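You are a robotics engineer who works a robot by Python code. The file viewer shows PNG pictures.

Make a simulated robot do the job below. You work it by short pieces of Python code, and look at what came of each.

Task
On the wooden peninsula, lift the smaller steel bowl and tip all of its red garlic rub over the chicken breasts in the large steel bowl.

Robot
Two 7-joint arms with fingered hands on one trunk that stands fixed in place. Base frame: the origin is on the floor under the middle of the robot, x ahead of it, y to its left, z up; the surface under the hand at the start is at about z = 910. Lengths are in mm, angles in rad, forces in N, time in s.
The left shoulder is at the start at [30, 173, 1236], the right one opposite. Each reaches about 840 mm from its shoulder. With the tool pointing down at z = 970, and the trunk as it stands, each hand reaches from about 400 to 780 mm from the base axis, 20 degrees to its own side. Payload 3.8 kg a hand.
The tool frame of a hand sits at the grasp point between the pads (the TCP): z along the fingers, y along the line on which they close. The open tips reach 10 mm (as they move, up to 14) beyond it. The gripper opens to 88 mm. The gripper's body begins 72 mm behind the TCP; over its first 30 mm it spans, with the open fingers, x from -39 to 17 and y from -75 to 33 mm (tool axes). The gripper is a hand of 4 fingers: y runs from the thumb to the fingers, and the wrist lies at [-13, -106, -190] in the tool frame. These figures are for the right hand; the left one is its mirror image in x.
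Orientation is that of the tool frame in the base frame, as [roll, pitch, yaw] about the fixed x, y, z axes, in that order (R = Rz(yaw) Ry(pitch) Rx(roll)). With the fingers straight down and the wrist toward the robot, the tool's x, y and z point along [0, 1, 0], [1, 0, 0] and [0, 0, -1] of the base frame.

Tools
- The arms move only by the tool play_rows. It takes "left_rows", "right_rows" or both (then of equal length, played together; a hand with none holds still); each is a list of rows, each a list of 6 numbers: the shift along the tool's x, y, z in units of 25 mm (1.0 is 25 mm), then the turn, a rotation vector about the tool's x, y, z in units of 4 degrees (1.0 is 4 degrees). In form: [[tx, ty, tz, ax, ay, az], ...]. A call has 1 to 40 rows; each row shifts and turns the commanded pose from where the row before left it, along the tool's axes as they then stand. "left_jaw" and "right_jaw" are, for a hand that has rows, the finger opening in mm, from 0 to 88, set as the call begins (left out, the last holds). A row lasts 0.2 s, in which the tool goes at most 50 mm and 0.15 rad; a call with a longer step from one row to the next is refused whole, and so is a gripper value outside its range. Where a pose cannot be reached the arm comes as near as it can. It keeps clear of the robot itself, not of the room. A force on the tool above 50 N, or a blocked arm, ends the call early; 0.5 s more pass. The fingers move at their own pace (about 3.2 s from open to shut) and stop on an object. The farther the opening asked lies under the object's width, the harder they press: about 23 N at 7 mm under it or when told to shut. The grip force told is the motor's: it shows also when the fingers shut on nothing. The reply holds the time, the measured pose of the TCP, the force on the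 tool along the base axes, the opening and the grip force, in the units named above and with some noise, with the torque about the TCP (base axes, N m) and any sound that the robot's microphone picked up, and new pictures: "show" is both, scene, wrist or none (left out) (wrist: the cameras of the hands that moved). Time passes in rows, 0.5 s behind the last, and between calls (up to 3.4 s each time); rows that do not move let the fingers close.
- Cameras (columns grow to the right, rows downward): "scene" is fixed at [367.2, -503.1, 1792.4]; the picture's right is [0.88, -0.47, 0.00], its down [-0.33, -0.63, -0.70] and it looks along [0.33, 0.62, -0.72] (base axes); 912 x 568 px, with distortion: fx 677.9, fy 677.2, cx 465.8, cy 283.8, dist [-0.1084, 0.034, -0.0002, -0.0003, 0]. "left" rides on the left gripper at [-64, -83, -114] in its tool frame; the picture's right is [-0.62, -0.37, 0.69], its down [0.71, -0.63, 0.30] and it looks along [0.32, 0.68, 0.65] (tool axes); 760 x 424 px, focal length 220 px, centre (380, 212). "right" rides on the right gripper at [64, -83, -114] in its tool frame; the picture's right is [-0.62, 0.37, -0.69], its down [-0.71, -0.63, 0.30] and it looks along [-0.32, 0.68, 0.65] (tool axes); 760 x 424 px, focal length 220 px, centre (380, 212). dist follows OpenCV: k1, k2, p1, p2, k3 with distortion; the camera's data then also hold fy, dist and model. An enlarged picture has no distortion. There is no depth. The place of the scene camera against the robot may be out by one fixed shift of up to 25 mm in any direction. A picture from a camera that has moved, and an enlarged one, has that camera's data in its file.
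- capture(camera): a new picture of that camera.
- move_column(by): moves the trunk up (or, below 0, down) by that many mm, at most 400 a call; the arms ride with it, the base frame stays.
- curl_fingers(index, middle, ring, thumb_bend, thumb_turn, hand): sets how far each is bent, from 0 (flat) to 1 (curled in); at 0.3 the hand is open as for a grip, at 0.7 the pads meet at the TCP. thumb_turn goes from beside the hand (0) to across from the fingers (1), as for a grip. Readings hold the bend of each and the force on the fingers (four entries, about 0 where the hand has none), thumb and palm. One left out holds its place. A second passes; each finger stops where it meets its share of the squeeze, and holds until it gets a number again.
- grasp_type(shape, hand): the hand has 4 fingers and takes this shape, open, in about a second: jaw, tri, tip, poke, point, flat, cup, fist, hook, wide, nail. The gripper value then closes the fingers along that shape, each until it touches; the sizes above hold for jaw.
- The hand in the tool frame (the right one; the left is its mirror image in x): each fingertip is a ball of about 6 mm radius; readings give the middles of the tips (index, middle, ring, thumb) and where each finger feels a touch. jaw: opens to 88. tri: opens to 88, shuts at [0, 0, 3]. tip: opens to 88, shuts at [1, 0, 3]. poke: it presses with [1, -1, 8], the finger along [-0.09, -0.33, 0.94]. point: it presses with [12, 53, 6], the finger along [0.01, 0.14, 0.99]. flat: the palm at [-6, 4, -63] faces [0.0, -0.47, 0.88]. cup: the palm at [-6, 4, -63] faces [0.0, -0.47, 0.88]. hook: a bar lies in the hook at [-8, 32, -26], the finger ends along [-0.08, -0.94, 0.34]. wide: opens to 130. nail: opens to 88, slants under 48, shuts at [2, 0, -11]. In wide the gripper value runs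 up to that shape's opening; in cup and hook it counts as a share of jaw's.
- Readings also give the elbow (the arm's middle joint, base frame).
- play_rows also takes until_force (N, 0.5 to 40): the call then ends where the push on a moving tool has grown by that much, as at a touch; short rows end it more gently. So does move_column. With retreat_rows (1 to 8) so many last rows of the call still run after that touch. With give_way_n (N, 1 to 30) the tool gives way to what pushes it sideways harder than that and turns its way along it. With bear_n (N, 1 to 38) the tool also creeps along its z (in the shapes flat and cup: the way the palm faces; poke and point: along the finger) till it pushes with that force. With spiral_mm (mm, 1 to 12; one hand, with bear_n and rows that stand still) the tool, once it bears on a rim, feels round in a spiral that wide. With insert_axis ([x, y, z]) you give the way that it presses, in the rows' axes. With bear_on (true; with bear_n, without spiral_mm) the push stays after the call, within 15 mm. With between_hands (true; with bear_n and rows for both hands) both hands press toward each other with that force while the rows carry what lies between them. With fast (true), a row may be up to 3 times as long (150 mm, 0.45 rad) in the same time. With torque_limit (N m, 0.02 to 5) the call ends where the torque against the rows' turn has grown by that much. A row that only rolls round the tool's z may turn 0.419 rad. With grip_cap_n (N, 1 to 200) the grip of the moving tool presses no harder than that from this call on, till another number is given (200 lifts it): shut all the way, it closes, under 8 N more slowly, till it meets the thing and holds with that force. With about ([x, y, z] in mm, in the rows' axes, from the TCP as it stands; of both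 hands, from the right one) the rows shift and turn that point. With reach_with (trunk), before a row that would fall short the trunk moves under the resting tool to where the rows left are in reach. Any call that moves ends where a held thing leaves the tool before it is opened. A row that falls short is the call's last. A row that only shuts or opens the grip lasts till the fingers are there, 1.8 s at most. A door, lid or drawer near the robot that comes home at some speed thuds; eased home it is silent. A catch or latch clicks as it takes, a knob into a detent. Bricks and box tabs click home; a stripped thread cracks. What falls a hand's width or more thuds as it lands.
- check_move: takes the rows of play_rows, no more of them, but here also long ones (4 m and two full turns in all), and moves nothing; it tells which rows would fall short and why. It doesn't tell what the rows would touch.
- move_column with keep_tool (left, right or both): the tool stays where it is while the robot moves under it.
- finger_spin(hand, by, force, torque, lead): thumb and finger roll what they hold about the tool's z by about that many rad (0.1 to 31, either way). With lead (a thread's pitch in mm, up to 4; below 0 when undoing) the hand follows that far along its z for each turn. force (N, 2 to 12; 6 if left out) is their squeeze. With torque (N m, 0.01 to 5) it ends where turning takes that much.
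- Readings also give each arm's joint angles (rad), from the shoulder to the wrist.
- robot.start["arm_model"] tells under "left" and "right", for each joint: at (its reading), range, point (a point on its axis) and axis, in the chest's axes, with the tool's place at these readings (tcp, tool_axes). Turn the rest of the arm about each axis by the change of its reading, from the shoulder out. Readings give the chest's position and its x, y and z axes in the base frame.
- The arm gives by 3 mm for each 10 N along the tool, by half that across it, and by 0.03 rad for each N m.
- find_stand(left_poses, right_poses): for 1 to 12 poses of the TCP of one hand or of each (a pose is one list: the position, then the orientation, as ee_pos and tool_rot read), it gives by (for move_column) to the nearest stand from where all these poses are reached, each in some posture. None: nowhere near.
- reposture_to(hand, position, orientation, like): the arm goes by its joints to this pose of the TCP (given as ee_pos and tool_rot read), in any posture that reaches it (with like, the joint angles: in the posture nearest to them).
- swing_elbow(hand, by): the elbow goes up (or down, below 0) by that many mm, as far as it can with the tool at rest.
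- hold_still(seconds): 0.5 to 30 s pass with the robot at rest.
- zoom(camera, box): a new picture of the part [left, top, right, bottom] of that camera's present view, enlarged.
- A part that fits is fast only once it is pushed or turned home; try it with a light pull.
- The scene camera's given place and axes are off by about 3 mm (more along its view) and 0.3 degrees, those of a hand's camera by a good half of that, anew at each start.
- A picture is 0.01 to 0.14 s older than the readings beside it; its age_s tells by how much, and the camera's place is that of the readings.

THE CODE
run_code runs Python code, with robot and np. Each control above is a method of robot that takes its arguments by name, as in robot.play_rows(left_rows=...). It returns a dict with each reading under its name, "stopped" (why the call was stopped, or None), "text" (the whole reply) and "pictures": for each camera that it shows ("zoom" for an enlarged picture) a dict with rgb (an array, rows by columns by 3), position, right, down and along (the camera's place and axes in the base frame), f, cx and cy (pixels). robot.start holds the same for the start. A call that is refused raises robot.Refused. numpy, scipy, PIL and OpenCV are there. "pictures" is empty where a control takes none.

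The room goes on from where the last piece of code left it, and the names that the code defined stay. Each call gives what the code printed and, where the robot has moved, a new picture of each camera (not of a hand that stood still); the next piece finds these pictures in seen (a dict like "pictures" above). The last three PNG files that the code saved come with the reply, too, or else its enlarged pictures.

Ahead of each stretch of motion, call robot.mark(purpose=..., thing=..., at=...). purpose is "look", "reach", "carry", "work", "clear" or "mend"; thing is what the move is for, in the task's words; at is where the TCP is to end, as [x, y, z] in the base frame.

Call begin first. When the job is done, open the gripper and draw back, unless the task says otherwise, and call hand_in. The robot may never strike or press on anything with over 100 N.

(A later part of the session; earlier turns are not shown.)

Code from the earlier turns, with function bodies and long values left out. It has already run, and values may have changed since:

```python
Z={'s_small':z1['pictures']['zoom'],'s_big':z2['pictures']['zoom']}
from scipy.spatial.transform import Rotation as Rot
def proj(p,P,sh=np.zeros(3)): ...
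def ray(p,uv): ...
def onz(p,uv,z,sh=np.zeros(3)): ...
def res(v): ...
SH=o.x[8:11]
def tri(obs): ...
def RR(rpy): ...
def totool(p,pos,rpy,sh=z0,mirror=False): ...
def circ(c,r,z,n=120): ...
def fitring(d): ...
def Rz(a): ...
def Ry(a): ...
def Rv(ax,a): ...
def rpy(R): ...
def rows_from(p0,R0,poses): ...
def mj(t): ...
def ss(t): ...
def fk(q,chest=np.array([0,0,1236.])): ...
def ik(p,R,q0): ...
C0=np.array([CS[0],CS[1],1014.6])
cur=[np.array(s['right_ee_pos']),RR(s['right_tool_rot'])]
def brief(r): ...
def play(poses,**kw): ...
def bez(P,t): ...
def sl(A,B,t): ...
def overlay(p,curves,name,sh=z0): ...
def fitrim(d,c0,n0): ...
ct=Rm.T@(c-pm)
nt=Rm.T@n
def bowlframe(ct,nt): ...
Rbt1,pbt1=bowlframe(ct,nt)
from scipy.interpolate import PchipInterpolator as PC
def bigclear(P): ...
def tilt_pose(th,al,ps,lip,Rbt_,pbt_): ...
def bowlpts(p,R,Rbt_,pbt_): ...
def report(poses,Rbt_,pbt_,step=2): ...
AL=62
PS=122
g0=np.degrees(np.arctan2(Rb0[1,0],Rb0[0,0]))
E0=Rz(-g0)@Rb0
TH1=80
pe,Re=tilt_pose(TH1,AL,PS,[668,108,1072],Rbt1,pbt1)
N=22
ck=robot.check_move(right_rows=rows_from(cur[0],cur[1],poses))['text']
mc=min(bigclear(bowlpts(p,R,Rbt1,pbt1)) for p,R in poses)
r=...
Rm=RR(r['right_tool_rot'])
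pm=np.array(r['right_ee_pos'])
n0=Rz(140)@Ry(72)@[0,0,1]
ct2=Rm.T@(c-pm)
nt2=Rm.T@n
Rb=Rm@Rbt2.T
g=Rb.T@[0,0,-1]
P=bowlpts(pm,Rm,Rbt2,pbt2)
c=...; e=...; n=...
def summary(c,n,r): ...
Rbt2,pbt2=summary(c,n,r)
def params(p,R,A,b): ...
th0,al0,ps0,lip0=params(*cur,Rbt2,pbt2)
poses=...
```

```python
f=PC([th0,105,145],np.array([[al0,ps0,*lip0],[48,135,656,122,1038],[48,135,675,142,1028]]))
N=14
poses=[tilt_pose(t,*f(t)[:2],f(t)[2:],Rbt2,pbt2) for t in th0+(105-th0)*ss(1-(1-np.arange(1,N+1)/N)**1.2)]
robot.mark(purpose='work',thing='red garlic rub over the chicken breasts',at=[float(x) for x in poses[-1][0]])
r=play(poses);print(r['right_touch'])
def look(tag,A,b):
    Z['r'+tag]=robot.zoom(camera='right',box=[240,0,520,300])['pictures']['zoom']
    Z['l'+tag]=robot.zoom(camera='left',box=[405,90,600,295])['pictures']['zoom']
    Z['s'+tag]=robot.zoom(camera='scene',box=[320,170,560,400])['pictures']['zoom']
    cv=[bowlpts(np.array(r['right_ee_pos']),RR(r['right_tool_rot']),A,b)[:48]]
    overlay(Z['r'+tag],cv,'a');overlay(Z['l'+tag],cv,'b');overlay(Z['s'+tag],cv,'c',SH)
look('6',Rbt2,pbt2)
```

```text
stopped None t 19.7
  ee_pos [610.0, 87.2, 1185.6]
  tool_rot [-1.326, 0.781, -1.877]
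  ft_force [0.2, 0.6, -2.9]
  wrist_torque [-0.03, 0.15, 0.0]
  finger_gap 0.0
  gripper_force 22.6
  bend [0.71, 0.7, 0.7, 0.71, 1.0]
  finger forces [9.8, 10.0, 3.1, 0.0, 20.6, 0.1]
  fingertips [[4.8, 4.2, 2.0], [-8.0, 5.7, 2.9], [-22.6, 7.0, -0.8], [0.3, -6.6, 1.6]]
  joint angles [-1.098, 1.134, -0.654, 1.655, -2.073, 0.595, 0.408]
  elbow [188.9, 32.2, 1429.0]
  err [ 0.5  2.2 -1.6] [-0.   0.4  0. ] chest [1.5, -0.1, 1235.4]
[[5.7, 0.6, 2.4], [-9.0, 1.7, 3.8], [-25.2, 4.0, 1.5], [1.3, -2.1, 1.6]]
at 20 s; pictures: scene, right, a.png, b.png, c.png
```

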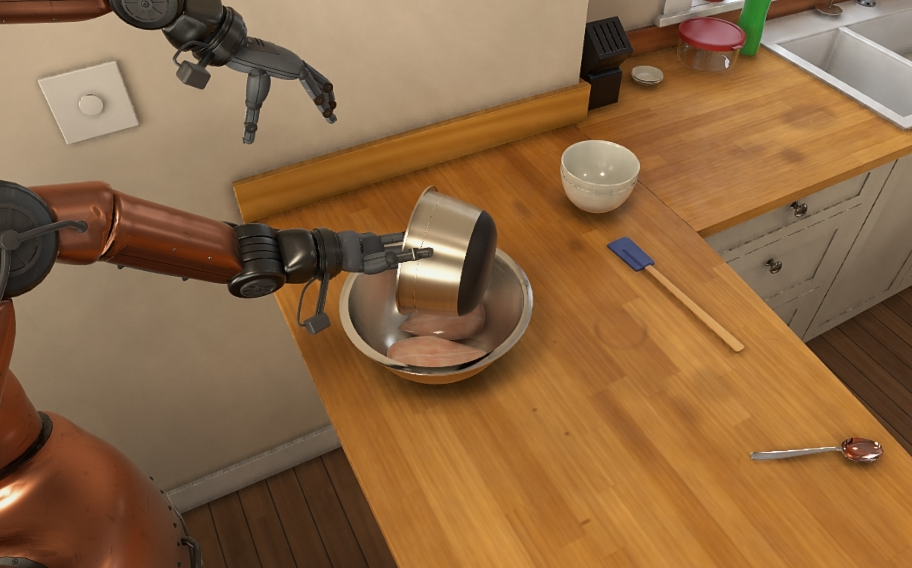

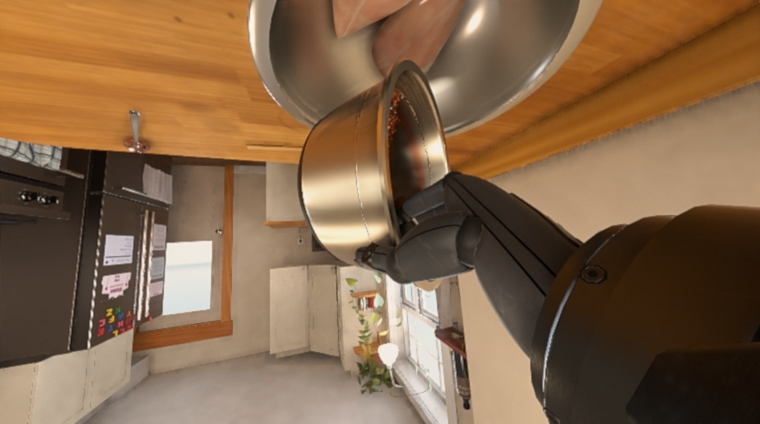

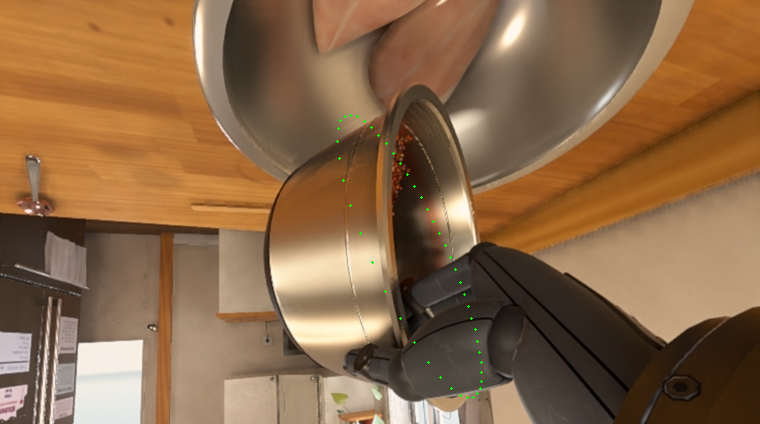

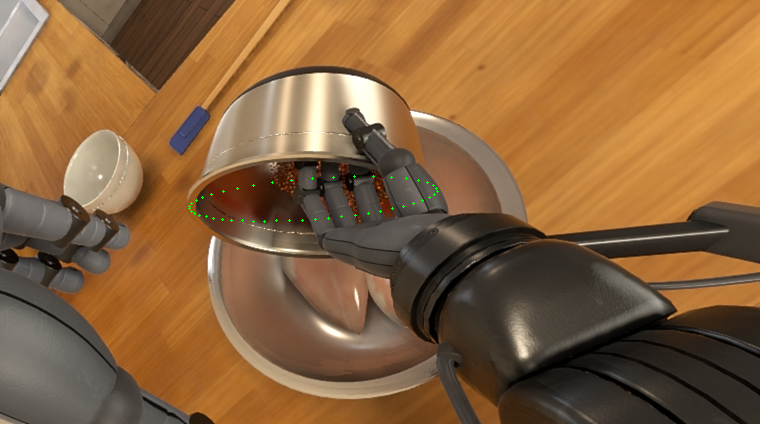

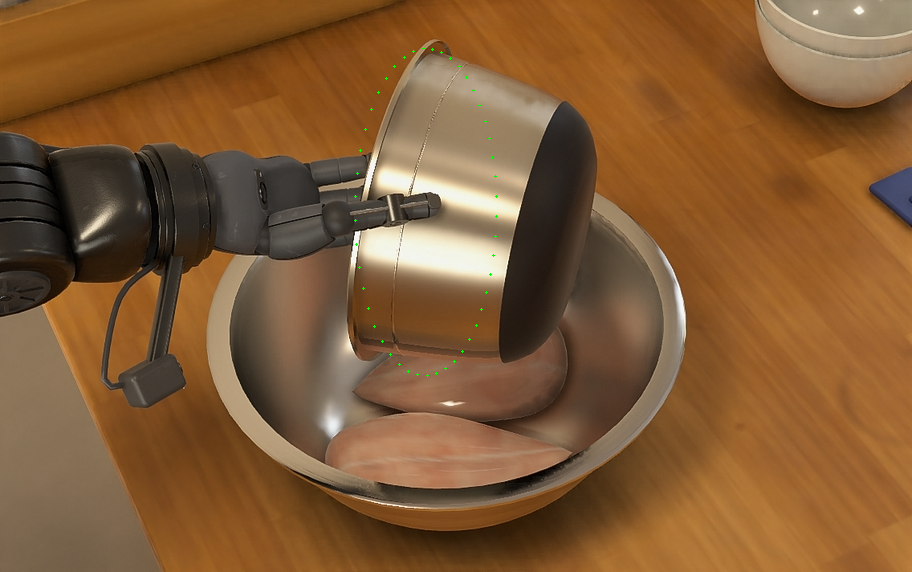

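```python
c,n,e=fitrim({'l6':[(189,197),(200,178),(240,160),(300,152),(345,155),(205,226),(250,249),(300,257)],
 'r6':[(415,84),(393,105),(381,160),(381,230),(390,300),(445,108),(468,165),(478,225)],'s6':[(435,40),(410,64),(385,122),(368,180),(351,262),(348,320),(360,358)]},np.array([640,135,1130.]),Rz(135)@Ry(90)@[0,0,1])
print(e);Rbt3,pbt3=summary(c,n,r);print(Rbt3.round(3))
Rm=RR(r['right_tool_rot']);print('g in tool',Rm.T@[0,0,-1])
for A,b,rp in((Rbt2,pbt2,[-2.324, 0.932, -2.764]),(Rbt3,pbt3,r['right_tool_rot'])):
    com=A.T@(np.array([5,15,-65])-b);g=RR(rp).T@[0,0,-3.0];print(com.round(),g.round(2),'torque tool',np.cross(com,g).round())
```

```text
2.5207460611273986
[ 623.9  150.  1132.8] tilt 85.16754787097888 heading 136.46673975778083
pbt [-78.1   0.  -28.6] alpha 44.78858557234476 lip [ 617.  154. 1040.] clr 63.456429966519664 rel [-29.3  21.9  -4.1]
[[ 0.03   0.999  0.013]
 [ 0.929 -0.023 -0.37 ]
 [-0.369  0.023 -0.929]]
g in tool [ 0.70398998  0.68903621 -0.17212557]
[23. 72. 52.] [2.41 1.3  1.22] torque tool [  21.   96. -143.]
[30. 82. 29.] [ 2.11  2.07 -0.52] torque tool [-103.   77. -111.]
at 20 s; pictures: none, as the robot has not moved
```

```python
Z['r6b']=robot.zoom(camera='right',box=[335,170,485,300])['pictures']['zoom']
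Z['l6b']=robot.zoom(camera='left',box=[450,125,550,215])['pictures']['zoom']
Z['s6b']=robot.zoom(camera='scene',box=[350,210,460,300])['pictures']['zoom']
P=bowlpts(np.array(r['right_ee_pos']),Rm,Rbt3,pbt3)
overlay(Z['r6b'],[P[:48]],'a');overlay(Z['l6b'],[P[:48]],'b');overlay(Z['s6b'],[P[:48]],'c',SH)
th0,al0,ps0,lip0=params(*cur,Rbt3,pbt3);print(th0,al0,ps0,lip0)
f=PC([0,.4,.8,1],np.array([[th0,al0,ps0,*lip0],[100,22,155,668,132,1036],[128,14,160,678,146,1030],[142,14,160,678,146,1030]]))
poses=[tilt_pose(*f(t)[:3],f(t)[3:],Rbt3,pbt3) for t in np.linspace(0,1,21)[1:]]
report(poses,Rbt3,pbt3)
print(robot.check_move(right_rows=rows_from(cur[0],cur[1],poses))['text'])
qq=np.array(r['right_joint angles'])
for p,R in poses[1::2]:
    qq,e=ik(p,R,qq);print(qq.round(2),round(e,1),fk(qq)[2][3].round())
```

```text
85.41391487697473 45.08296776668754 136.48817260424337 [ 618.40112762  152.87753034 1042.0855568 ]
0 [ 622.   85. 1191.] tilt 87 clr 61 minz 1041 maxz 1226 cam [ 475.   36. 1189.] wr [ 412.  109. 1243.] step 13 5.2
2 [ 642.   87. 1197.] tilt 89 clr 56 minz 1040 maxz 1225 cam [ 501.   24. 1207.] wr [ 432.   97. 1254.] step 10 4.7
4 [ 654.   93. 1201.] tilt 93 clr 53 minz 1038 maxz 1223 cam [ 519.   21. 1220.] wr [ 444.   93. 1258.] step 6 4.1
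6 [ 657.  101. 1203.] tilt 98 clr 55 minz 1037 maxz 1220 cam [ 525.   24. 1226.] wr [ 445.   95. 1254.] step 4 3.4
8 [ 651.  111. 1203.] tilt 103 clr 58 minz 1035 maxz 1216 cam [ 520.   32. 1226.] wr [ 437.  103. 1243.] step 7 3.1
10 [ 639.  125. 1200.] tilt 109 clr 65 minz 1033 maxz 1218 cam [ 507.   45. 1219.] wr [ 422.  116. 1222.] step 10 3.7
12 [ 622.  140. 1194.] tilt 117 clr 72 minz 1031 maxz 1217 cam [ 490.   60. 1205.] wr [ 404.  129. 1193.] step 12 3.9
14 [ 604.  152. 1185.] tilt 124 clr 67 minz 1030 maxz 1216 cam [ 471.   72. 1185.] wr [ 388.  140. 1159.] step 12 3.8
16 [ 587.  159. 1175.] tilt 132 clr 65 minz 1030 maxz 1213 cam [ 455.   79. 1163.] wr [ 375.  146. 1125.] step 10 3.5
18 [ 571.  165. 1163.] tilt 138 clr 62 minz 1030 maxz 1207 cam [ 441.   84. 1139.] wr [ 366.  149. 1089.] step 10 3.5
19 [ 563.  168. 1156.] tilt 142 clr 60 minz 1030 maxz 1203 cam [ 435.   86. 1127.] wr [ 363.  150. 1071.] step 10 3.5
every row is in reach
right fingertips at the last pose, as now bent (base frame): [[568.0, 164.0, 1155.0], [568.0, 177.0, 1153.0], [566.0, 191.0, 1147.0], [560.0, 169.0, 1160.0]]
[-1.04  1.11 -0.67  1.61 -2.22  0.48  0.33] 0.0 [ 200.   21. 1432.]
[-1.02  1.12 -0.69  1.57 -2.32  0.39  0.26] 0.0 [ 208.   16. 1430.]
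[-1.01  1.13 -0.71  1.54 -2.39  0.37  0.2 ] 0.0 [ 210.   18. 1426.]
[-1.03  1.16 -0.73  1.54 -2.43  0.4   0.16] 0.0 [ 207.   26. 1420.]
[-1.08  1.21 -0.76  1.57 -2.42  0.47  0.13] 0.0 [ 197.   43. 1410.]
[-1.14  1.29 -0.79  1.59 -2.38  0.58  0.09] 0.0 [ 185.   65. 1393.]
[-1.2   1.38 -0.81  1.6  -2.31  0.71  0.06] 0.0 [ 171.   86. 1369.]
[-1.23  1.48 -0.82  1.6  -2.24  0.84  0.04] 0.0 [ 161.  104. 1342.]
[-1.26  1.58 -0.82  1.59 -2.18  0.97  0.02] 0.0 [ 154.  116. 1313.]
[-1.26  1.68 -0.82  1.55 -2.11  1.09 -0.01] 0.0 [ 151.  124. 1281.]
at 21 s; pictures: scene, a.png, b.png, c.png
```

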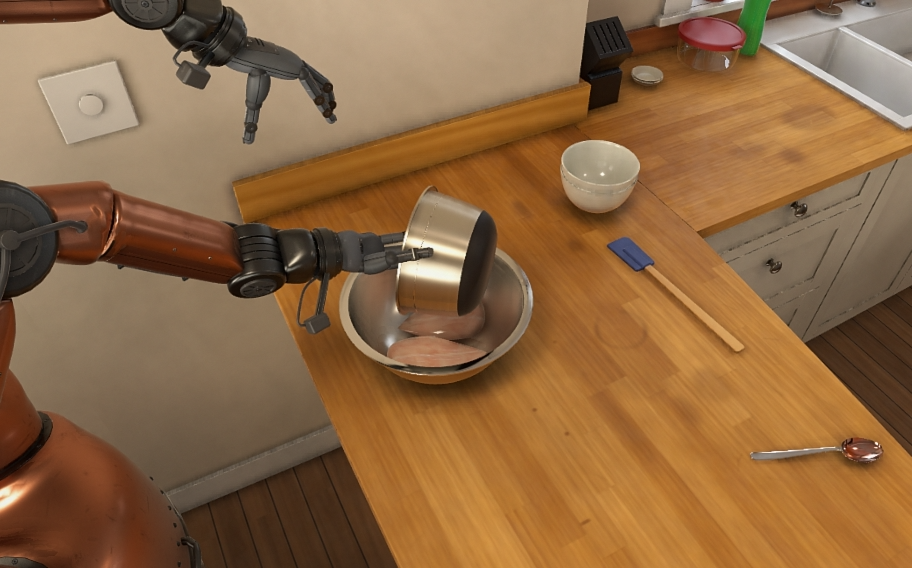

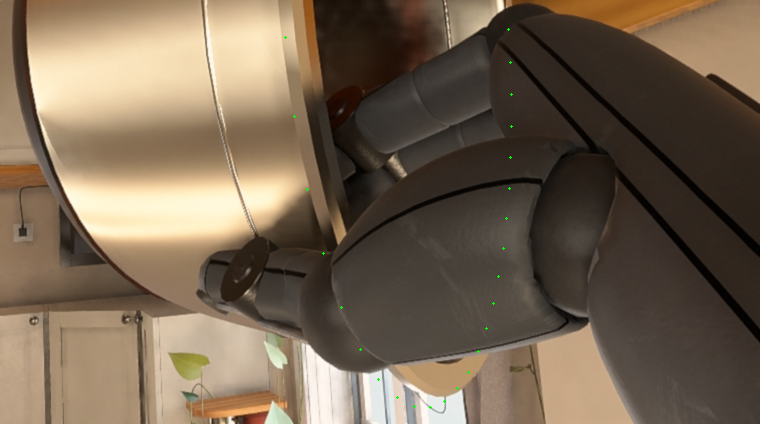

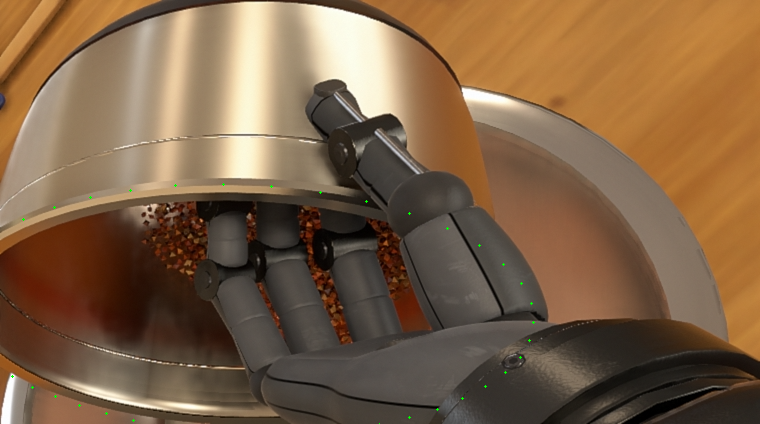

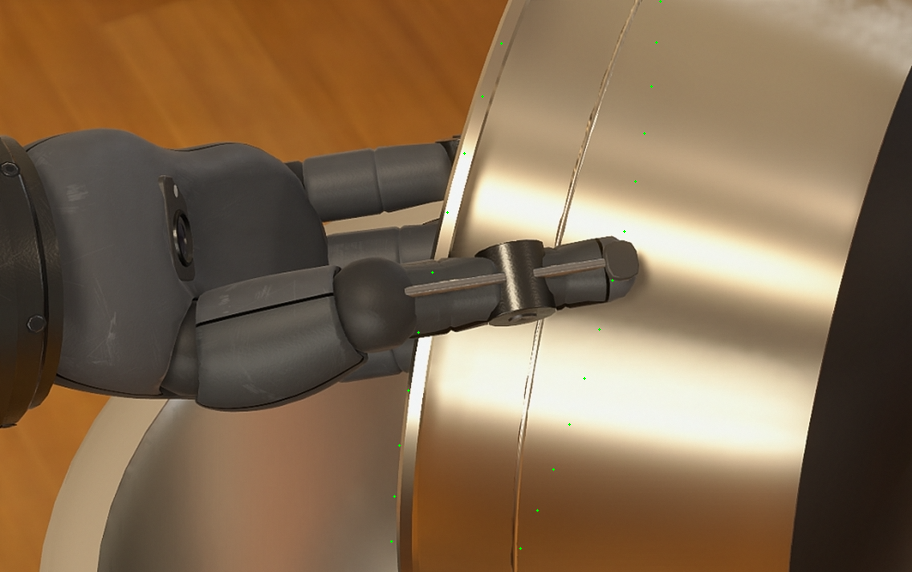

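```python
f=PC([0,.4,1],np.array([[th0,al0,ps0,*lip0],[98,22,155,674,128,1036],[128,14,160,688,146,1030]]))
N=26
poses=[tilt_pose(*f(t)[:3],f(t)[3:],Rbt3,pbt3) for t in ss(1-(1-np.arange(1,N+1)/N)**1.15)*.6+.4*np.arange(1,N+1)/N]
robot.mark(purpose='work',thing='red garlic rub over the chicken breasts',at=[float(x) for x in poses[-1][0]])
r=play(poses);print(r['right_touch']);print([l for l in r['text'].split('\n') if 'sound' in l or 'hear' in l])
look('7',Rbt3,pbt3)
```

```text
stopped None t 26.2
  ee_pos [606.4, 155.7, 1181.0]
  tool_rot [-0.887, -0.027, -1.46]
  ft_force [-1.3, -0.1, -2.1]
  wrist_torque [-0.02, 0.16, -0.03]
  finger_gap 0.0
  gripper_force 22.8
  bend [0.7, 0.71, 0.71, 0.71, 1.0]
  finger forces [14.1, 7.2, 0.0, 0.0, 19.3, 0.1]
  fingertips [[4.1, 5.9, 3.5], [-9.6, 5.4, 3.0], [-23.7, 3.8, -2.4], [1.8, -4.3, 2.4]]
  joint angles [-1.208, 1.491, -0.822, 1.566, -2.246, 0.826, 0.026]
  elbow [168.5, 104.1, 1338.3]
  err [ 1.2 -0.3  0.6] [ 0.   0.1 -0.2] chest [0.1, -0.4, 1237.2]
[[5.0, 2.8, 4.3], [-11.2, 1.0, 3.0], None, [1.5, -0.8, 0.4]]
[]
at 26 s; pictures: scene, right, a.png, b.png, c.png
```

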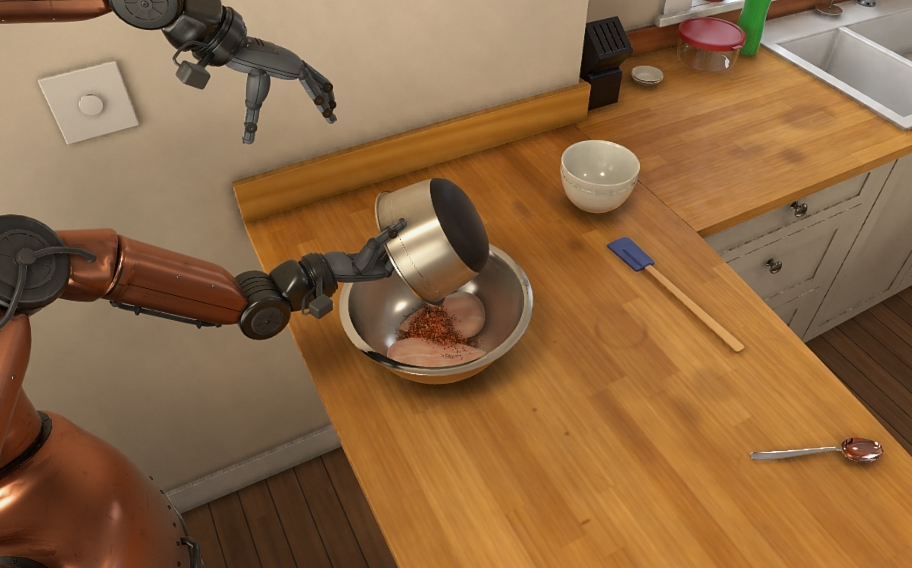

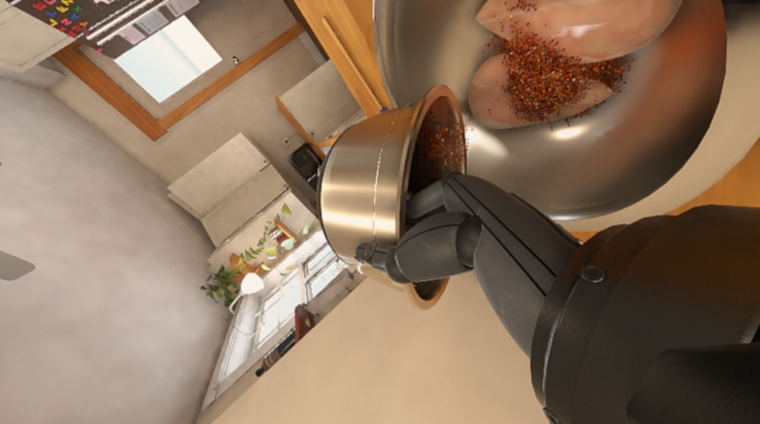

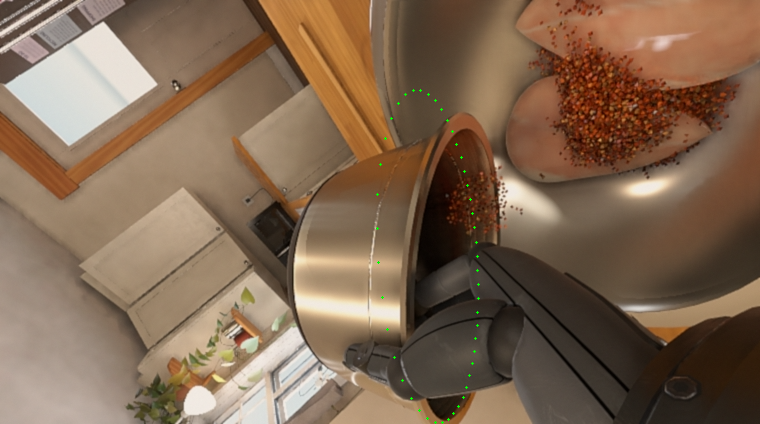

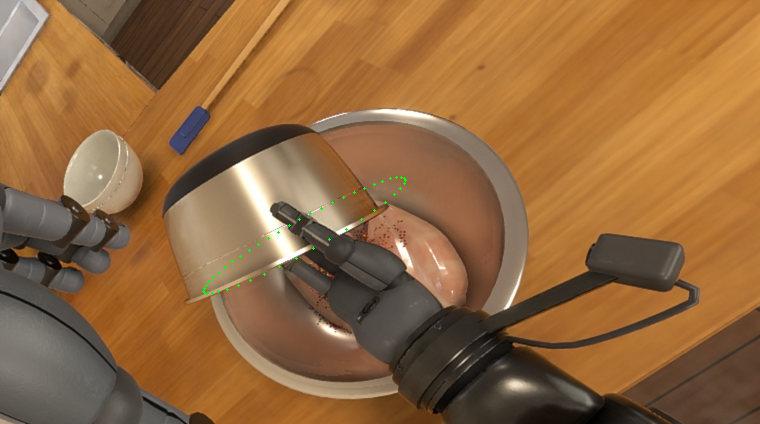

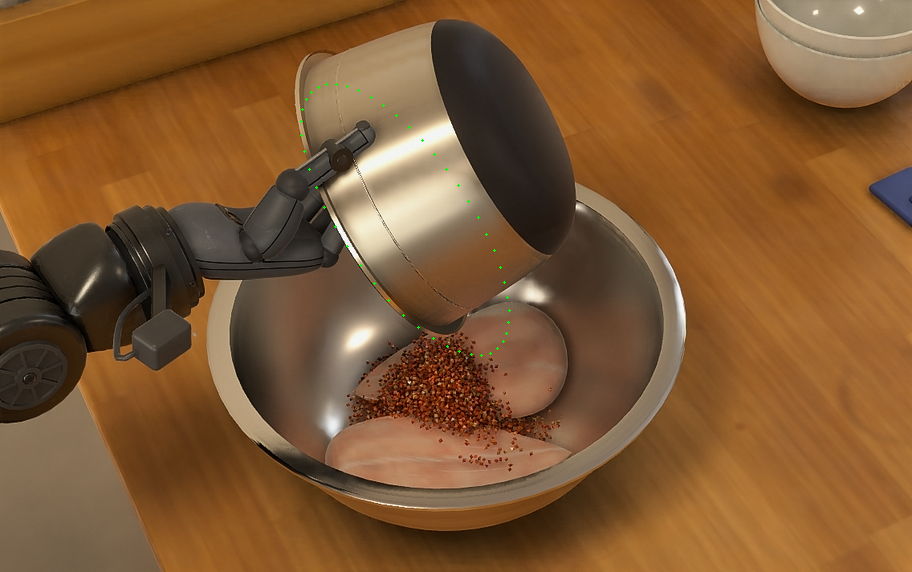

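```python
c,n,e=fitrim({'l7':[(186,303),(388,206),(260,269)],
 'r7':[(462,113),(440,130),(418,185),(409,250),(408,310),(485,135),(498,180),(500,225),(440,422)],'s7':[(318,51),(299,68),(295,105),(302,148),(340,233),(385,296),(420,326),(447,334)]},np.array([640,175,1115.]),Rz(160)@Ry(118)@[0,0,1])
print(e);Rbt4,pbt4=summary(c,n,r);print(Rbt4.round(3))
Z['r7b']=robot.zoom(camera='right',box=[390,70,520,200])['pictures']['zoom'];overlay(Z['r7b'],[],'a')
th0,al0,ps0,lip0=params(*cur,Rbt4,pbt4);print(th0,al0,ps0,lip0)
f=PC([0,.4,1],np.array([[th0,al0,ps0,*lip0],[th0+6,al0+3,ps0,640,125,1036],[148,al0+8,ps0,636,118,1036]]))
poses=[tilt_pose(*f(t)[:3],f(t)[3:],Rbt4,pbt4) for t in np.linspace(0,1,13)[1:]]
report(poses,Rbt4,pbt4)
print(robot.check_move(right_rows=rows_from(cur[0],cur[1],poses))['text'])
qq=np.array(r['right_joint angles'])
for p,R in poses[1::2]:
    qq,e=ik(p,R,qq);print(qq.round(2),round(e,1),fk(qq)[2][3].round())
print(onz(seen['scene'],[(246,226),(320,400),(398,566)],914,SH))
```

```text
5.639169121129403
[ 632.1  185.4 1103.2] tilt 120.19101997547318 heading 156.59591139132036
pbt [-82.2  -0.  -28.9] alpha 27.126952024137296 lip [ 673.  162. 1023.] clr 48.59673551018365 rel [-33.4  23.4   9.4]
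[[-0.194  0.981 -0.006]
 [ 0.876  0.171 -0.452]
 [-0.442 -0.093 -0.892]]
120.27331264625722 27.11914025024541 156.82007355847335 [ 673.90901102  167.38287416 1022.54965969]
0 [ 594.  144. 1183.] tilt 121 clr 61 minz 1027 maxz 1213 cam [ 462.   64. 1175.] wr [ 380.  130. 1141.] step 17 0.9
2 [ 571.  124. 1187.] tilt 123 clr 60 minz 1033 maxz 1219 cam [ 440.   42. 1172.] wr [ 359.  108. 1135.] step 14 1.5
4 [ 555.  116. 1185.] tilt 127 clr 52 minz 1036 maxz 1221 cam [ 427.   32. 1163.] wr [ 347.   97. 1121.] step 7 1.8
6 [ 543.  115. 1178.] tilt 131 clr 48 minz 1036 maxz 1219 cam [ 418.   29. 1147.] wr [ 341.   92. 1098.] step 7 2.5
8 [ 529.  117. 1168.] tilt 137 clr 44 minz 1036 maxz 1214 cam [ 409.   28. 1127.] wr [ 336.   88. 1069.] step 9 3.2
10 [ 514.  120. 1154.] tilt 144 clr 41 minz 1036 maxz 1206 cam [ 401.   27. 1102.] wr [ 336.   84. 1034.] step 11 3.8
11 [ 507.  122. 1145.] tilt 148 clr 38 minz 1036 maxz 1201 cam [ 399.   27. 1088.] wr [ 337.   82. 1015.] step 11 4.0
every row is in reach
right fingertips at the last pose, as now bent (base frame): [[514.0, 119.0, 1146.0], [511.0, 133.0, 1143.0], [506.0, 144.0, 1137.0], [504.0, 122.0, 1148.0]]
[-1.25  1.46 -0.82  1.72 -2.32  0.93  0.14] 0.0 [ 157.  102. 1350.]
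[-1.28  1.47 -0.83  1.82 -2.34  1.04  0.21] 0.0 [ 148.  107. 1349.]
[-1.29  1.52 -0.83  1.84 -2.32  1.14  0.24] 0.0 [ 145.  113. 1334.]
[-1.29  1.59 -0.82  1.84 -2.27  1.24  0.25] 0.0 [ 144.  121. 1310.]
[-1.29  1.69 -0.82  1.8  -2.2   1.36  0.24] 0.0 [ 143.  127. 1278.]
[-1.27  1.81 -0.82  1.73 -2.13  1.49  0.21] 0.0 [ 146.  129. 1240.]
[[ 445.44756029  593.56006284  914.        ]
 [ 439.21185586  134.31160688  914.        ]
 [ 440.35157766 -157.19577517  914.        ]]
at 28 s; pictures: scene, a.png
```

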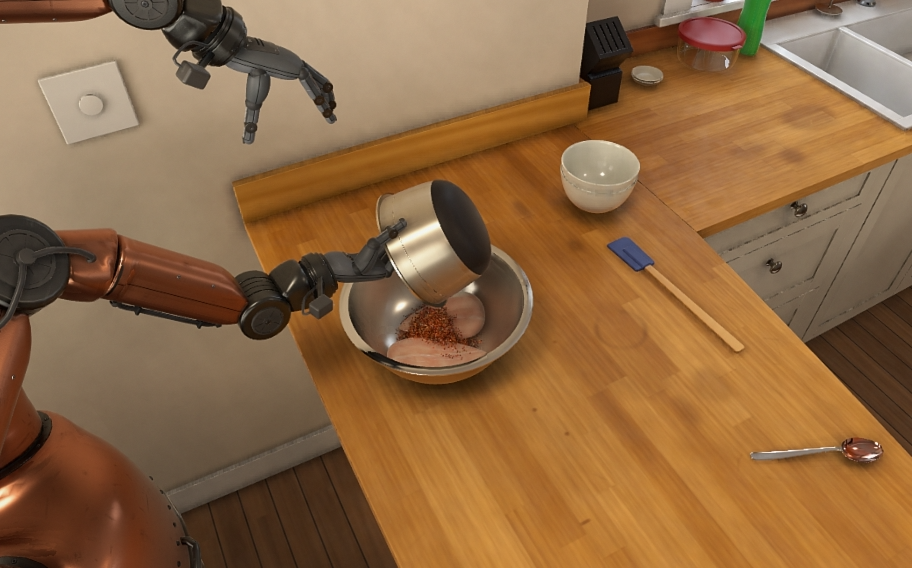

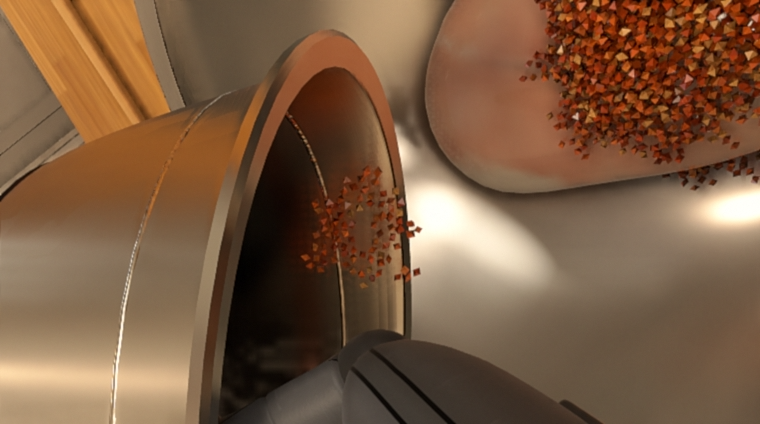

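```python
HAND=np.array([[x,y,z] for x in(-39,20) for y,z in((35,-35),(40,-70),(0,-100),(-10,-135),(-75,-85),(-60,-225),(-150,-155))]+[[64,-83,-114],[85,-83,-114]],float)
f=PC([0,.45,1],np.array([[th0,al0,ps0,*lip0],[th0+6,13,ps0+9,655,135,1036],[143,8,ps0+12,650,125,1038]]))
N=14
poses=[tilt_pose(*f(t)[:3],f(t)[3:],Rbt4,pbt4) for t in ss(np.arange(1,N+1)/N)]
report(poses,Rbt4,pbt4)
hc=min(bigclear(p+HAND@R.T) for p,R in poses);mc=min(bigclear(bowlpts(p,R,Rbt4,pbt4)) for p,R in poses);print(hc,mc)
ck=robot.check_move(right_rows=rows_from(cur[0],cur[1],poses))['text'];print(ck)
if ck.startswith('every row') and hc>30 and mc>30:
    robot.mark(purpose='work',thing='red garlic rub over the chicken breasts',at=[float(x) for x in poses[-1][0]])
    r=play(poses);print(r['right_touch'])
    look('8',Rbt4,pbt4)
```

```text
0 [ 604.  155. 1181.] tilt 120 clr 50 minz 1023 maxz 1209 cam [ 472.   75. 1176.] wr [ 390.  142. 1143.] step 2 0.5
2 [ 598.  149. 1187.] tilt 121 clr 61 minz 1027 maxz 1213 cam [ 466.   67. 1188.] wr [ 383.  131. 1152.] step 6 2.2
4 [ 585.  140. 1192.] tilt 124 clr 68 minz 1033 maxz 1219 cam [ 454.   58. 1200.] wr [ 371.  117. 1157.] step 8 2.9
6 [ 571.  136. 1192.] tilt 127 clr 61 minz 1036 maxz 1221 cam [ 440.   54. 1199.] wr [ 359.  109. 1148.] step 7 2.4
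8 [ 554.  135. 1185.] tilt 133 clr 56 minz 1037 maxz 1219 cam [ 423.   53. 1186.] wr [ 347.  106. 1125.] step 9 3.0
10 [ 539.  136. 1175.] tilt 138 clr 51 minz 1038 maxz 1215 cam [ 408.   54. 1166.] wr [ 338.  105. 1097.] step 9 2.9
12 [ 530.  137. 1167.] tilt 142 clr 49 minz 1038 maxz 1210 cam [ 399.   55. 1151.] wr [ 334.  105. 1076.] step 5 1.6
13 [ 528.  137. 1166.] tilt 143 clr 49 minz 1038 maxz 1210 cam [ 398.   56. 1149.] wr [ 334.  105. 1073.] step 2 0.6
52.65307774987626 48.862109354771654
every row is in reach
right fingertips at the last pose, as now bent (base frame): [[535.0, 133.0, 1166.0], [534.0, 147.0, 1161.0], [530.0, 158.0, 1152.0], [526.0, 139.0, 1169.0]]
stopped None t 31.1
  ee_pos [527.4, 139.7, 1165.7]
  tool_rot [-0.613, -0.406, -1.536]
  ft_force [-0.8, 0.0, -1.9]
  wrist_torque [0.03, 0.2, 0.02]
  finger_gap 0.0
  gripper_force 22.9
  bend [0.7, 0.7, 0.71, 0.71, 1.0]
  finger forces [18.5, 7.8, 0.7, 0.0, 23.0, 0.1]
  fingertips [[8.9, 4.7, 2.9], [-9.6, 5.4, 3.0], [-23.3, 5.3, -1.5], [1.6, -5.1, 1.7]]
  joint angles [-1.321, 1.635, -0.812, 1.794, -2.189, 1.222, -0.124]
  elbow [133.1, 127.1, 1296.0]
  err [-1.   2.3 -0.2] [ 0.   0.3 -0.2] chest [-0.2, -0.4, 1237.0]
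[[9.4, 1.4, 3.6], [-9.3, 1.2, 4.8], [-22.7, 0.0, -1.4], [0.4, -2.4, 0.9]]
at 31 s; pictures: scene, right, a.png, b.png, c.png
```

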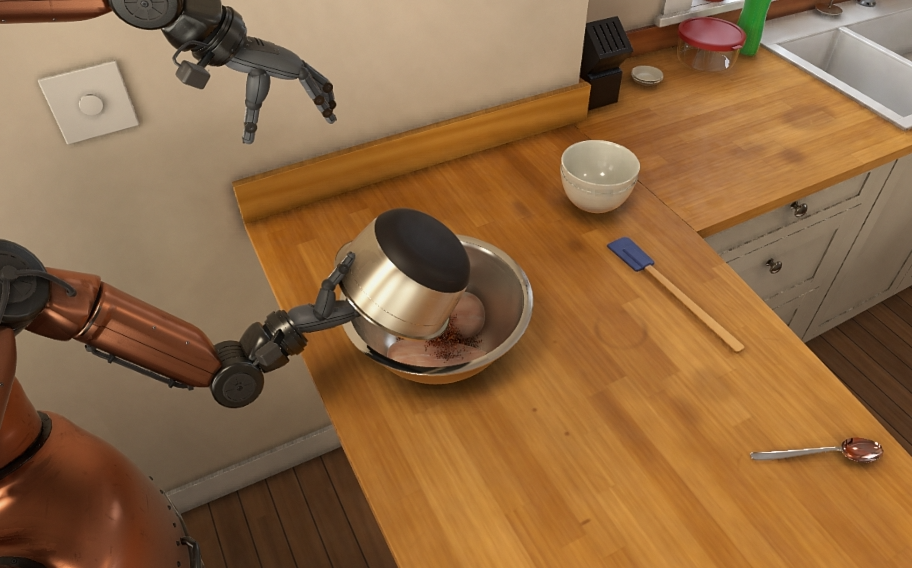

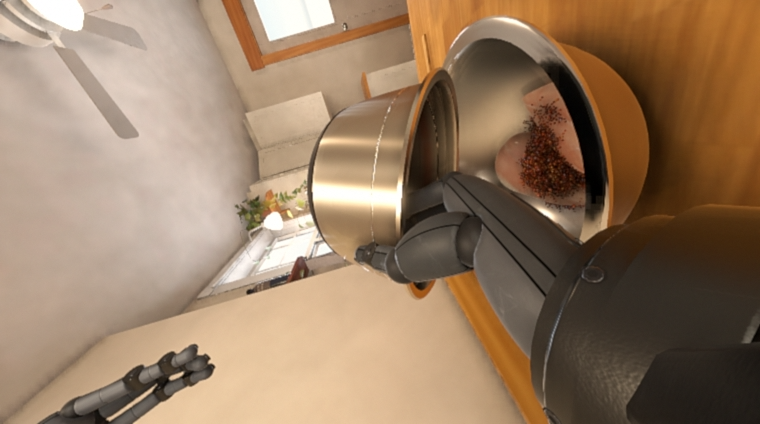

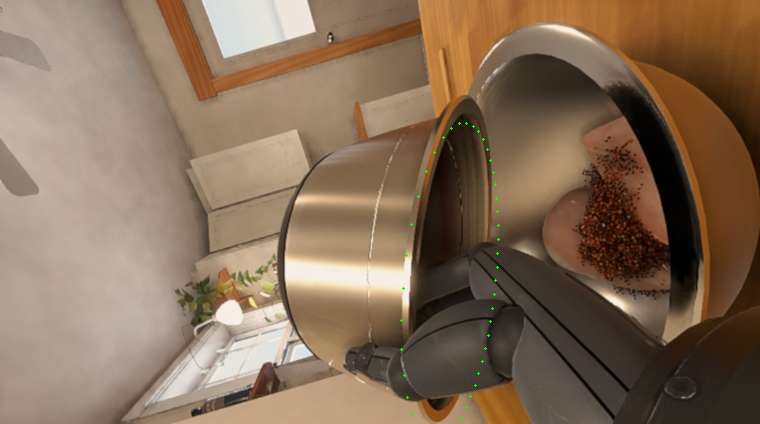

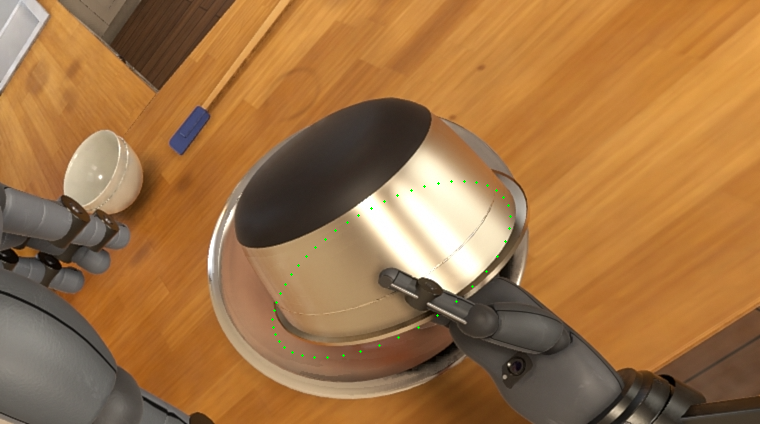

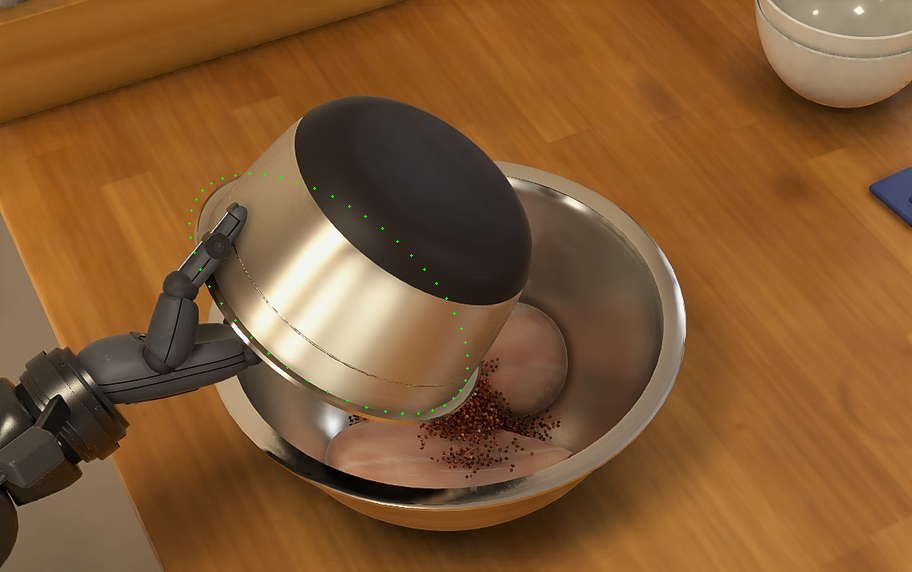

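```python
c,n,e=fitrim({'l8':[(275,310),(290,336),(330,346),(400,335),(490,278),(520,235),(527,200),(515,177)],
 'r8':[(465,96),(440,117),(420,175),(406,240),(403,300),(485,125),(494,180),(493,225),(437,423)],'s8':[(232,180),(205,200),(195,230),(240,335),(300,387),(370,418),(430,422),(470,398),(480,370)]},cur[0]-cur[1]@Rbt4.T@pbt4,(cur[1]@Rbt4.T)[:,2])
print(e);Rbt5,pbt5=summary(c,n,r);print(Rbt5.round(3))
SW=32
def hang(R):
    g=(R@Rbt5.T).T@[0,0,-1];a=np.degrees(np.arctan2(g[0],-g[2]))
    return Ry(-np.clip(68-a,0,SW))@Rbt5
yw,rl,pt=Rot.from_matrix(cur[1]@Rbt5.T).as_euler('ZXY',degrees=True);print(yw,rl,pt)
GE=22
pend=C0+Rz(GE)@[-84,0,-31]+[0,0,45]
f=PC([0,.25,.47,.7,.9,1],np.array([[yw,rl,pt,*cur[0]],[140,-13,100,585,100,1212],[105,-17,60,615,20,1226],[62,-14,18,640,-90,1200],[30,-4,-22,666,-185,1105],[GE,0,-SW,*pend]]))
N=38
v=np.minimum(1,np.minimum((np.arange(N)+.5)/5,(N-np.arange(N)-.5)/12));T=np.cumsum(v)/v.sum()
back=[(f(t)[3:],Rot.from_euler('ZXY',f(t)[:3],degrees=True).as_matrix()@Rbt5) for t in T]
rows=np.array(rows_from(cur[0],cur[1],back));print(np.linalg.norm(rows[:,:3],axis=1).max()*25,np.linalg.norm(rows[:,3:],axis=1).max()*4)
LH=np.array([[442,201,1340],[541,195,1340],[410,136,1460],[470,200,1420]])
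for i,(p,R) in enumerate(back):
    if i%2==0: continue
    P=bowlpts(p,R,hang(R),np.array([-83,0,-31]));w=p+R@[-13,-106,-190];cam=p+R@[64,-83,-114]
    print(i,p.round(),'tilt',round(np.degrees(np.arccos(min(1,(R@hang(R).T)[2,2])))),'clr',round(bigclear(P)),'minz',round(P[:,2].min()),'wr',w.round(),'cam',cam.round(),'LH',np.linalg.norm(LH-w,axis=1).min().round(),np.linalg.norm(LH-cam,axis=1).min().round())
print(robot.check_move(right_rows=rows.tolist())['text'])
```

```text
2.3929151257807604
[ 576.7  131.6 1094.4] tilt 144.01306645752473 heading 164.87455644943552
pbt [-82.3   0.  -28.5] alpha 3.5222892416963782 lip [ 650.  118. 1040.] clr 43.44081426602134 rel [-34.   27.3   2.3]
[[-0.067  0.997 -0.044]
 [ 0.876  0.038 -0.482]
 [-0.478 -0.071 -0.875]]
167.88629115301336 -2.0832878199519764 144.35139053724012
24.891853686654375 8.930491358437143
1 [ 532.  137. 1169.] tilt 142 clr 40 minz 1037 wr [ 334.  110. 1083.] cam [ 400.   58. 1155.] LH 293.0 237.0
3 [ 543.  134. 1179.] tilt 135 clr 36 minz 1032 wr [ 335.  124. 1114.] cam [ 405.   63. 1175.] LH 262.0 218.0
5 [ 559.  125. 1193.] tilt 123 clr 32 minz 1029 wr [ 343.  141. 1163.] cam [ 415.   68. 1204.] LH 211.0 192.0
7 [ 573.  113. 1204.] tilt 111 clr 32 minz 1031 wr [ 359.  153. 1213.] cam [ 428.   68. 1232.] LH 159.0 172.0
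9 [ 586.   99. 1212.] tilt 99 clr 34 minz 1036 wr [ 381.  157. 1260.] cam [ 441.   64. 1255.] LH 110.0 161.0
11 [ 596.   79. 1219.] tilt 87 clr 42 minz 1047 wr [ 407.  150. 1301.] cam [ 454.   53. 1274.] LH 73.0 162.0
13 [ 605.   54. 1224.] tilt 75 clr 47 minz 1062 wr [ 435.  129. 1337.] cam [ 466.   35. 1288.] LH 72.0 176.0
15 [ 614.   25. 1226.] tilt 69 clr 44 minz 1065 wr [ 463.   99. 1365.] cam [ 477.   13. 1297.] LH 108.0 196.0
17 [ 621.   -4. 1224.] tilt 69 clr 39 minz 1063 wr [ 488.   60. 1384.] cam [ 486.  -11. 1299.] LH 133.0 217.0
19 [ 628.  -37. 1217.] tilt 69 clr 37 minz 1056 wr [ 506.   15. 1390.] cam [ 493.  -37. 1293.] LH 170.0 242.0
21 [ 636.  -71. 1207.] tilt 59 clr 40 minz 1049 wr [ 515.  -35. 1385.] cam [ 499.  -63. 1279.] LH 214.0 269.0
23 [ 644. -105. 1193.] tilt 46 clr 49 minz 1044 wr [ 513.  -87. 1367.] cam [ 503.  -90. 1257.] LH 263.0 299.0
25 [ 654. -141. 1165.] tilt 31 clr 62 minz 1036 wr [ 505. -141. 1324.] cam [ 510. -118. 1216.] LH 323.0 338.0
27 [ 662. -171. 1130.] tilt 18 clr 80 minz 1023 wr [ 494. -178. 1269.] cam [ 516. -136. 1168.] LH 377.0 374.0
29 [ 667. -187. 1099.] tilt 9 clr 93 minz 1008 wr [ 486. -191. 1221.] cam [ 522. -142. 1129.] LH 408.0 398.0
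31 [ 669. -196. 1071.] tilt 5 clr 101 minz 990 wr [ 482. -196. 1183.] cam [ 525. -144. 1095.] LH 426.0 418.0
33 [ 671. -200. 1048.] tilt 2 clr 104 minz 974 wr [ 480. -198. 1153.] cam [ 528. -144. 1070.] LH 439.0 434.0
35 [ 671. -202. 1033.] tilt 0 clr 103 minz 962 wr [ 479. -199. 1136.] cam [ 529. -144. 1054.] LH 448.0 444.0
37 [ 671. -203. 1029.] tilt 0 clr 103 minz 959 wr [ 478. -199. 1130.] cam [ 530. -144. 1049.] LH 450.0 447.0
every row is in reach
right fingertips at the last pose, as now bent (base frame): [[675.0, -194.0, 1024.0], [678.0, -211.0, 1033.0], [677.0, -221.0, 1042.0], [668.0, -204.0, 1024.0]]
at 31 s; pictures: scene
```

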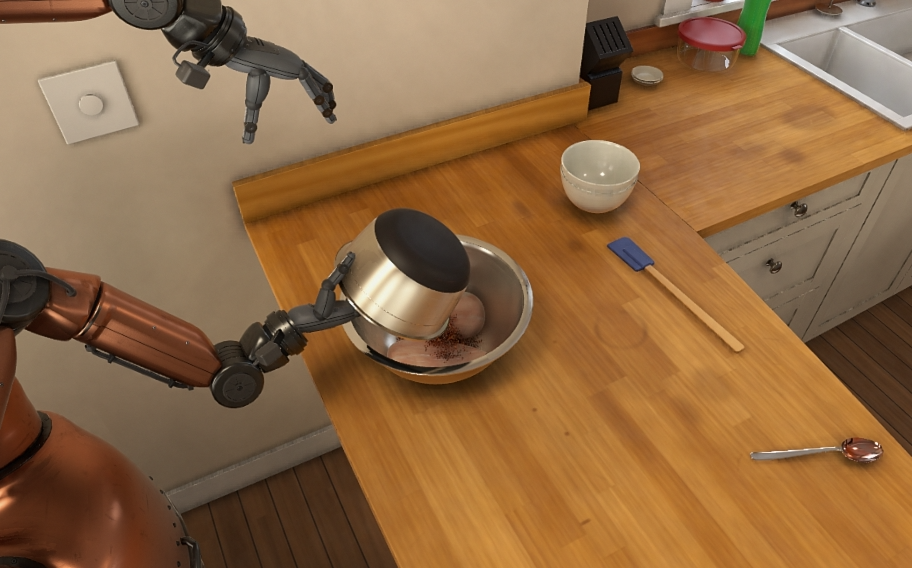

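```python
f=PC([0,.23,.47,.71,.9,1],np.array([[yw,rl,pt,*cur[0]],[153,-13,100,588,80,1222],[118,-17,62,610,5,1232],[70,-14,20,638,-95,1204],[34,-4,-18,666,-185,1108],[GE,0,-SW,*pend]]))
N=40
v=np.minimum(1,np.minimum((np.arange(N)+.5)/4,(N-np.arange(N)-.5)/10));T=np.cumsum(v)/v.sum()
back=[(f(t)[3:],Rot.from_euler('ZXY',f(t)[:3],degrees=True).as_matrix()@Rbt5) for t in T]
rows=np.array(rows_from(cur[0],cur[1],back));mx=np.linalg.norm(rows[:,3:],axis=1).max()*4;print(np.linalg.norm(rows[:,:3],axis=1).max()*25,mx)
mc=min(bigclear(bowlpts(p,R,hang(R),np.array([-83,0,-31]))) for p,R in back)
lh=min(np.linalg.norm(LH-(p+R@[-13,-106,-190]),axis=1).min() for p,R in back)
far=max(np.linalg.norm(p+R@[-13,-106,-190]-[30,-173,1236]) for p,R in back)
print(mc,lh,far)
ck=robot.check_move(right_rows=rows.tolist())['text'];print(ck)
if ck.startswith('every row') and mc>33 and lh>115 and mx<8.55:
    robot.mark(purpose='carry',thing='smaller steel bowl',at=[float(x) for x in pend-[0,0,45]])
    r=play(back);print(r['right_touch'])
    Rbt6=Ry(-SW)@Rbt5;pbt6=np.array([-84.,0,-31])
    Z['r9']=robot.zoom(camera='right',box=[245,70,485,330])['pictures']['zoom']
    Z['l9']=robot.zoom(camera='left',box=[470,0,720,140])['pictures']['zoom']
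    Z['s9']=robot.zoom(camera='scene',box=[520,340,720,530])['pictures']['zoom']
    cv=[bowlpts(np.array(r['right_ee_pos']),RR(r['right_tool_rot']),Rbt6,pbt6)[:48]]
    overlay(Z['r9'],cv,'a');overlay(Z['l9'],cv,'b');overlay(Z['s9'],cv,'c',SH)
```

```text
24.001696865032564 8.28353176315847
36.14752470330359 128.80439607349606 518.1085634216073
every row is in reach
right fingertips at the last pose, as now bent (base frame): [[675.0, -193.0, 1024.0], [678.0, -210.0, 1033.0], [677.0, -220.0, 1042.0], [668.0, -204.0, 1024.0]]
stopped None t 39.5
  ee_pos [669.7, -201.4, 1026.8]
  tool_rot [2.594, 0.46, 1.738]
  ft_force [-0.8, -0.6, -2.7]
  wrist_torque [0.01, 0.2, 0.0]
  finger_gap 0.0
  gripper_force 23.2
  bend [0.71, 0.7, 0.71, 0.7, 1.0]
  finger forces [12.1, 4.5, 4.7, 0.1, 21.9, 0.0]
  fingertips [[3.6, 3.8, 1.9], [-9.3, 5.8, 4.2], [-23.3, 5.3, -1.5], [-0.6, -5.9, 1.6]]
  joint angles [-0.632, 1.478, -1.201, 1.712, -0.141, -0.869, 0.473]
  elbow [308.1, -24.5, 1309.8]
  err [-1.6  1.4 -1.8] [-0.2  0.   0.2] chest [0.1, -0.7, 1237.0]
[[3.2, 0.8, 2.0], [-8.2, 0.7, 2.3], [-23.5, 2.0, -1.9], [-1.0, -1.9, 2.6]]
at 39 s; pictures: scene, right, a.png, b.png, c.png
```

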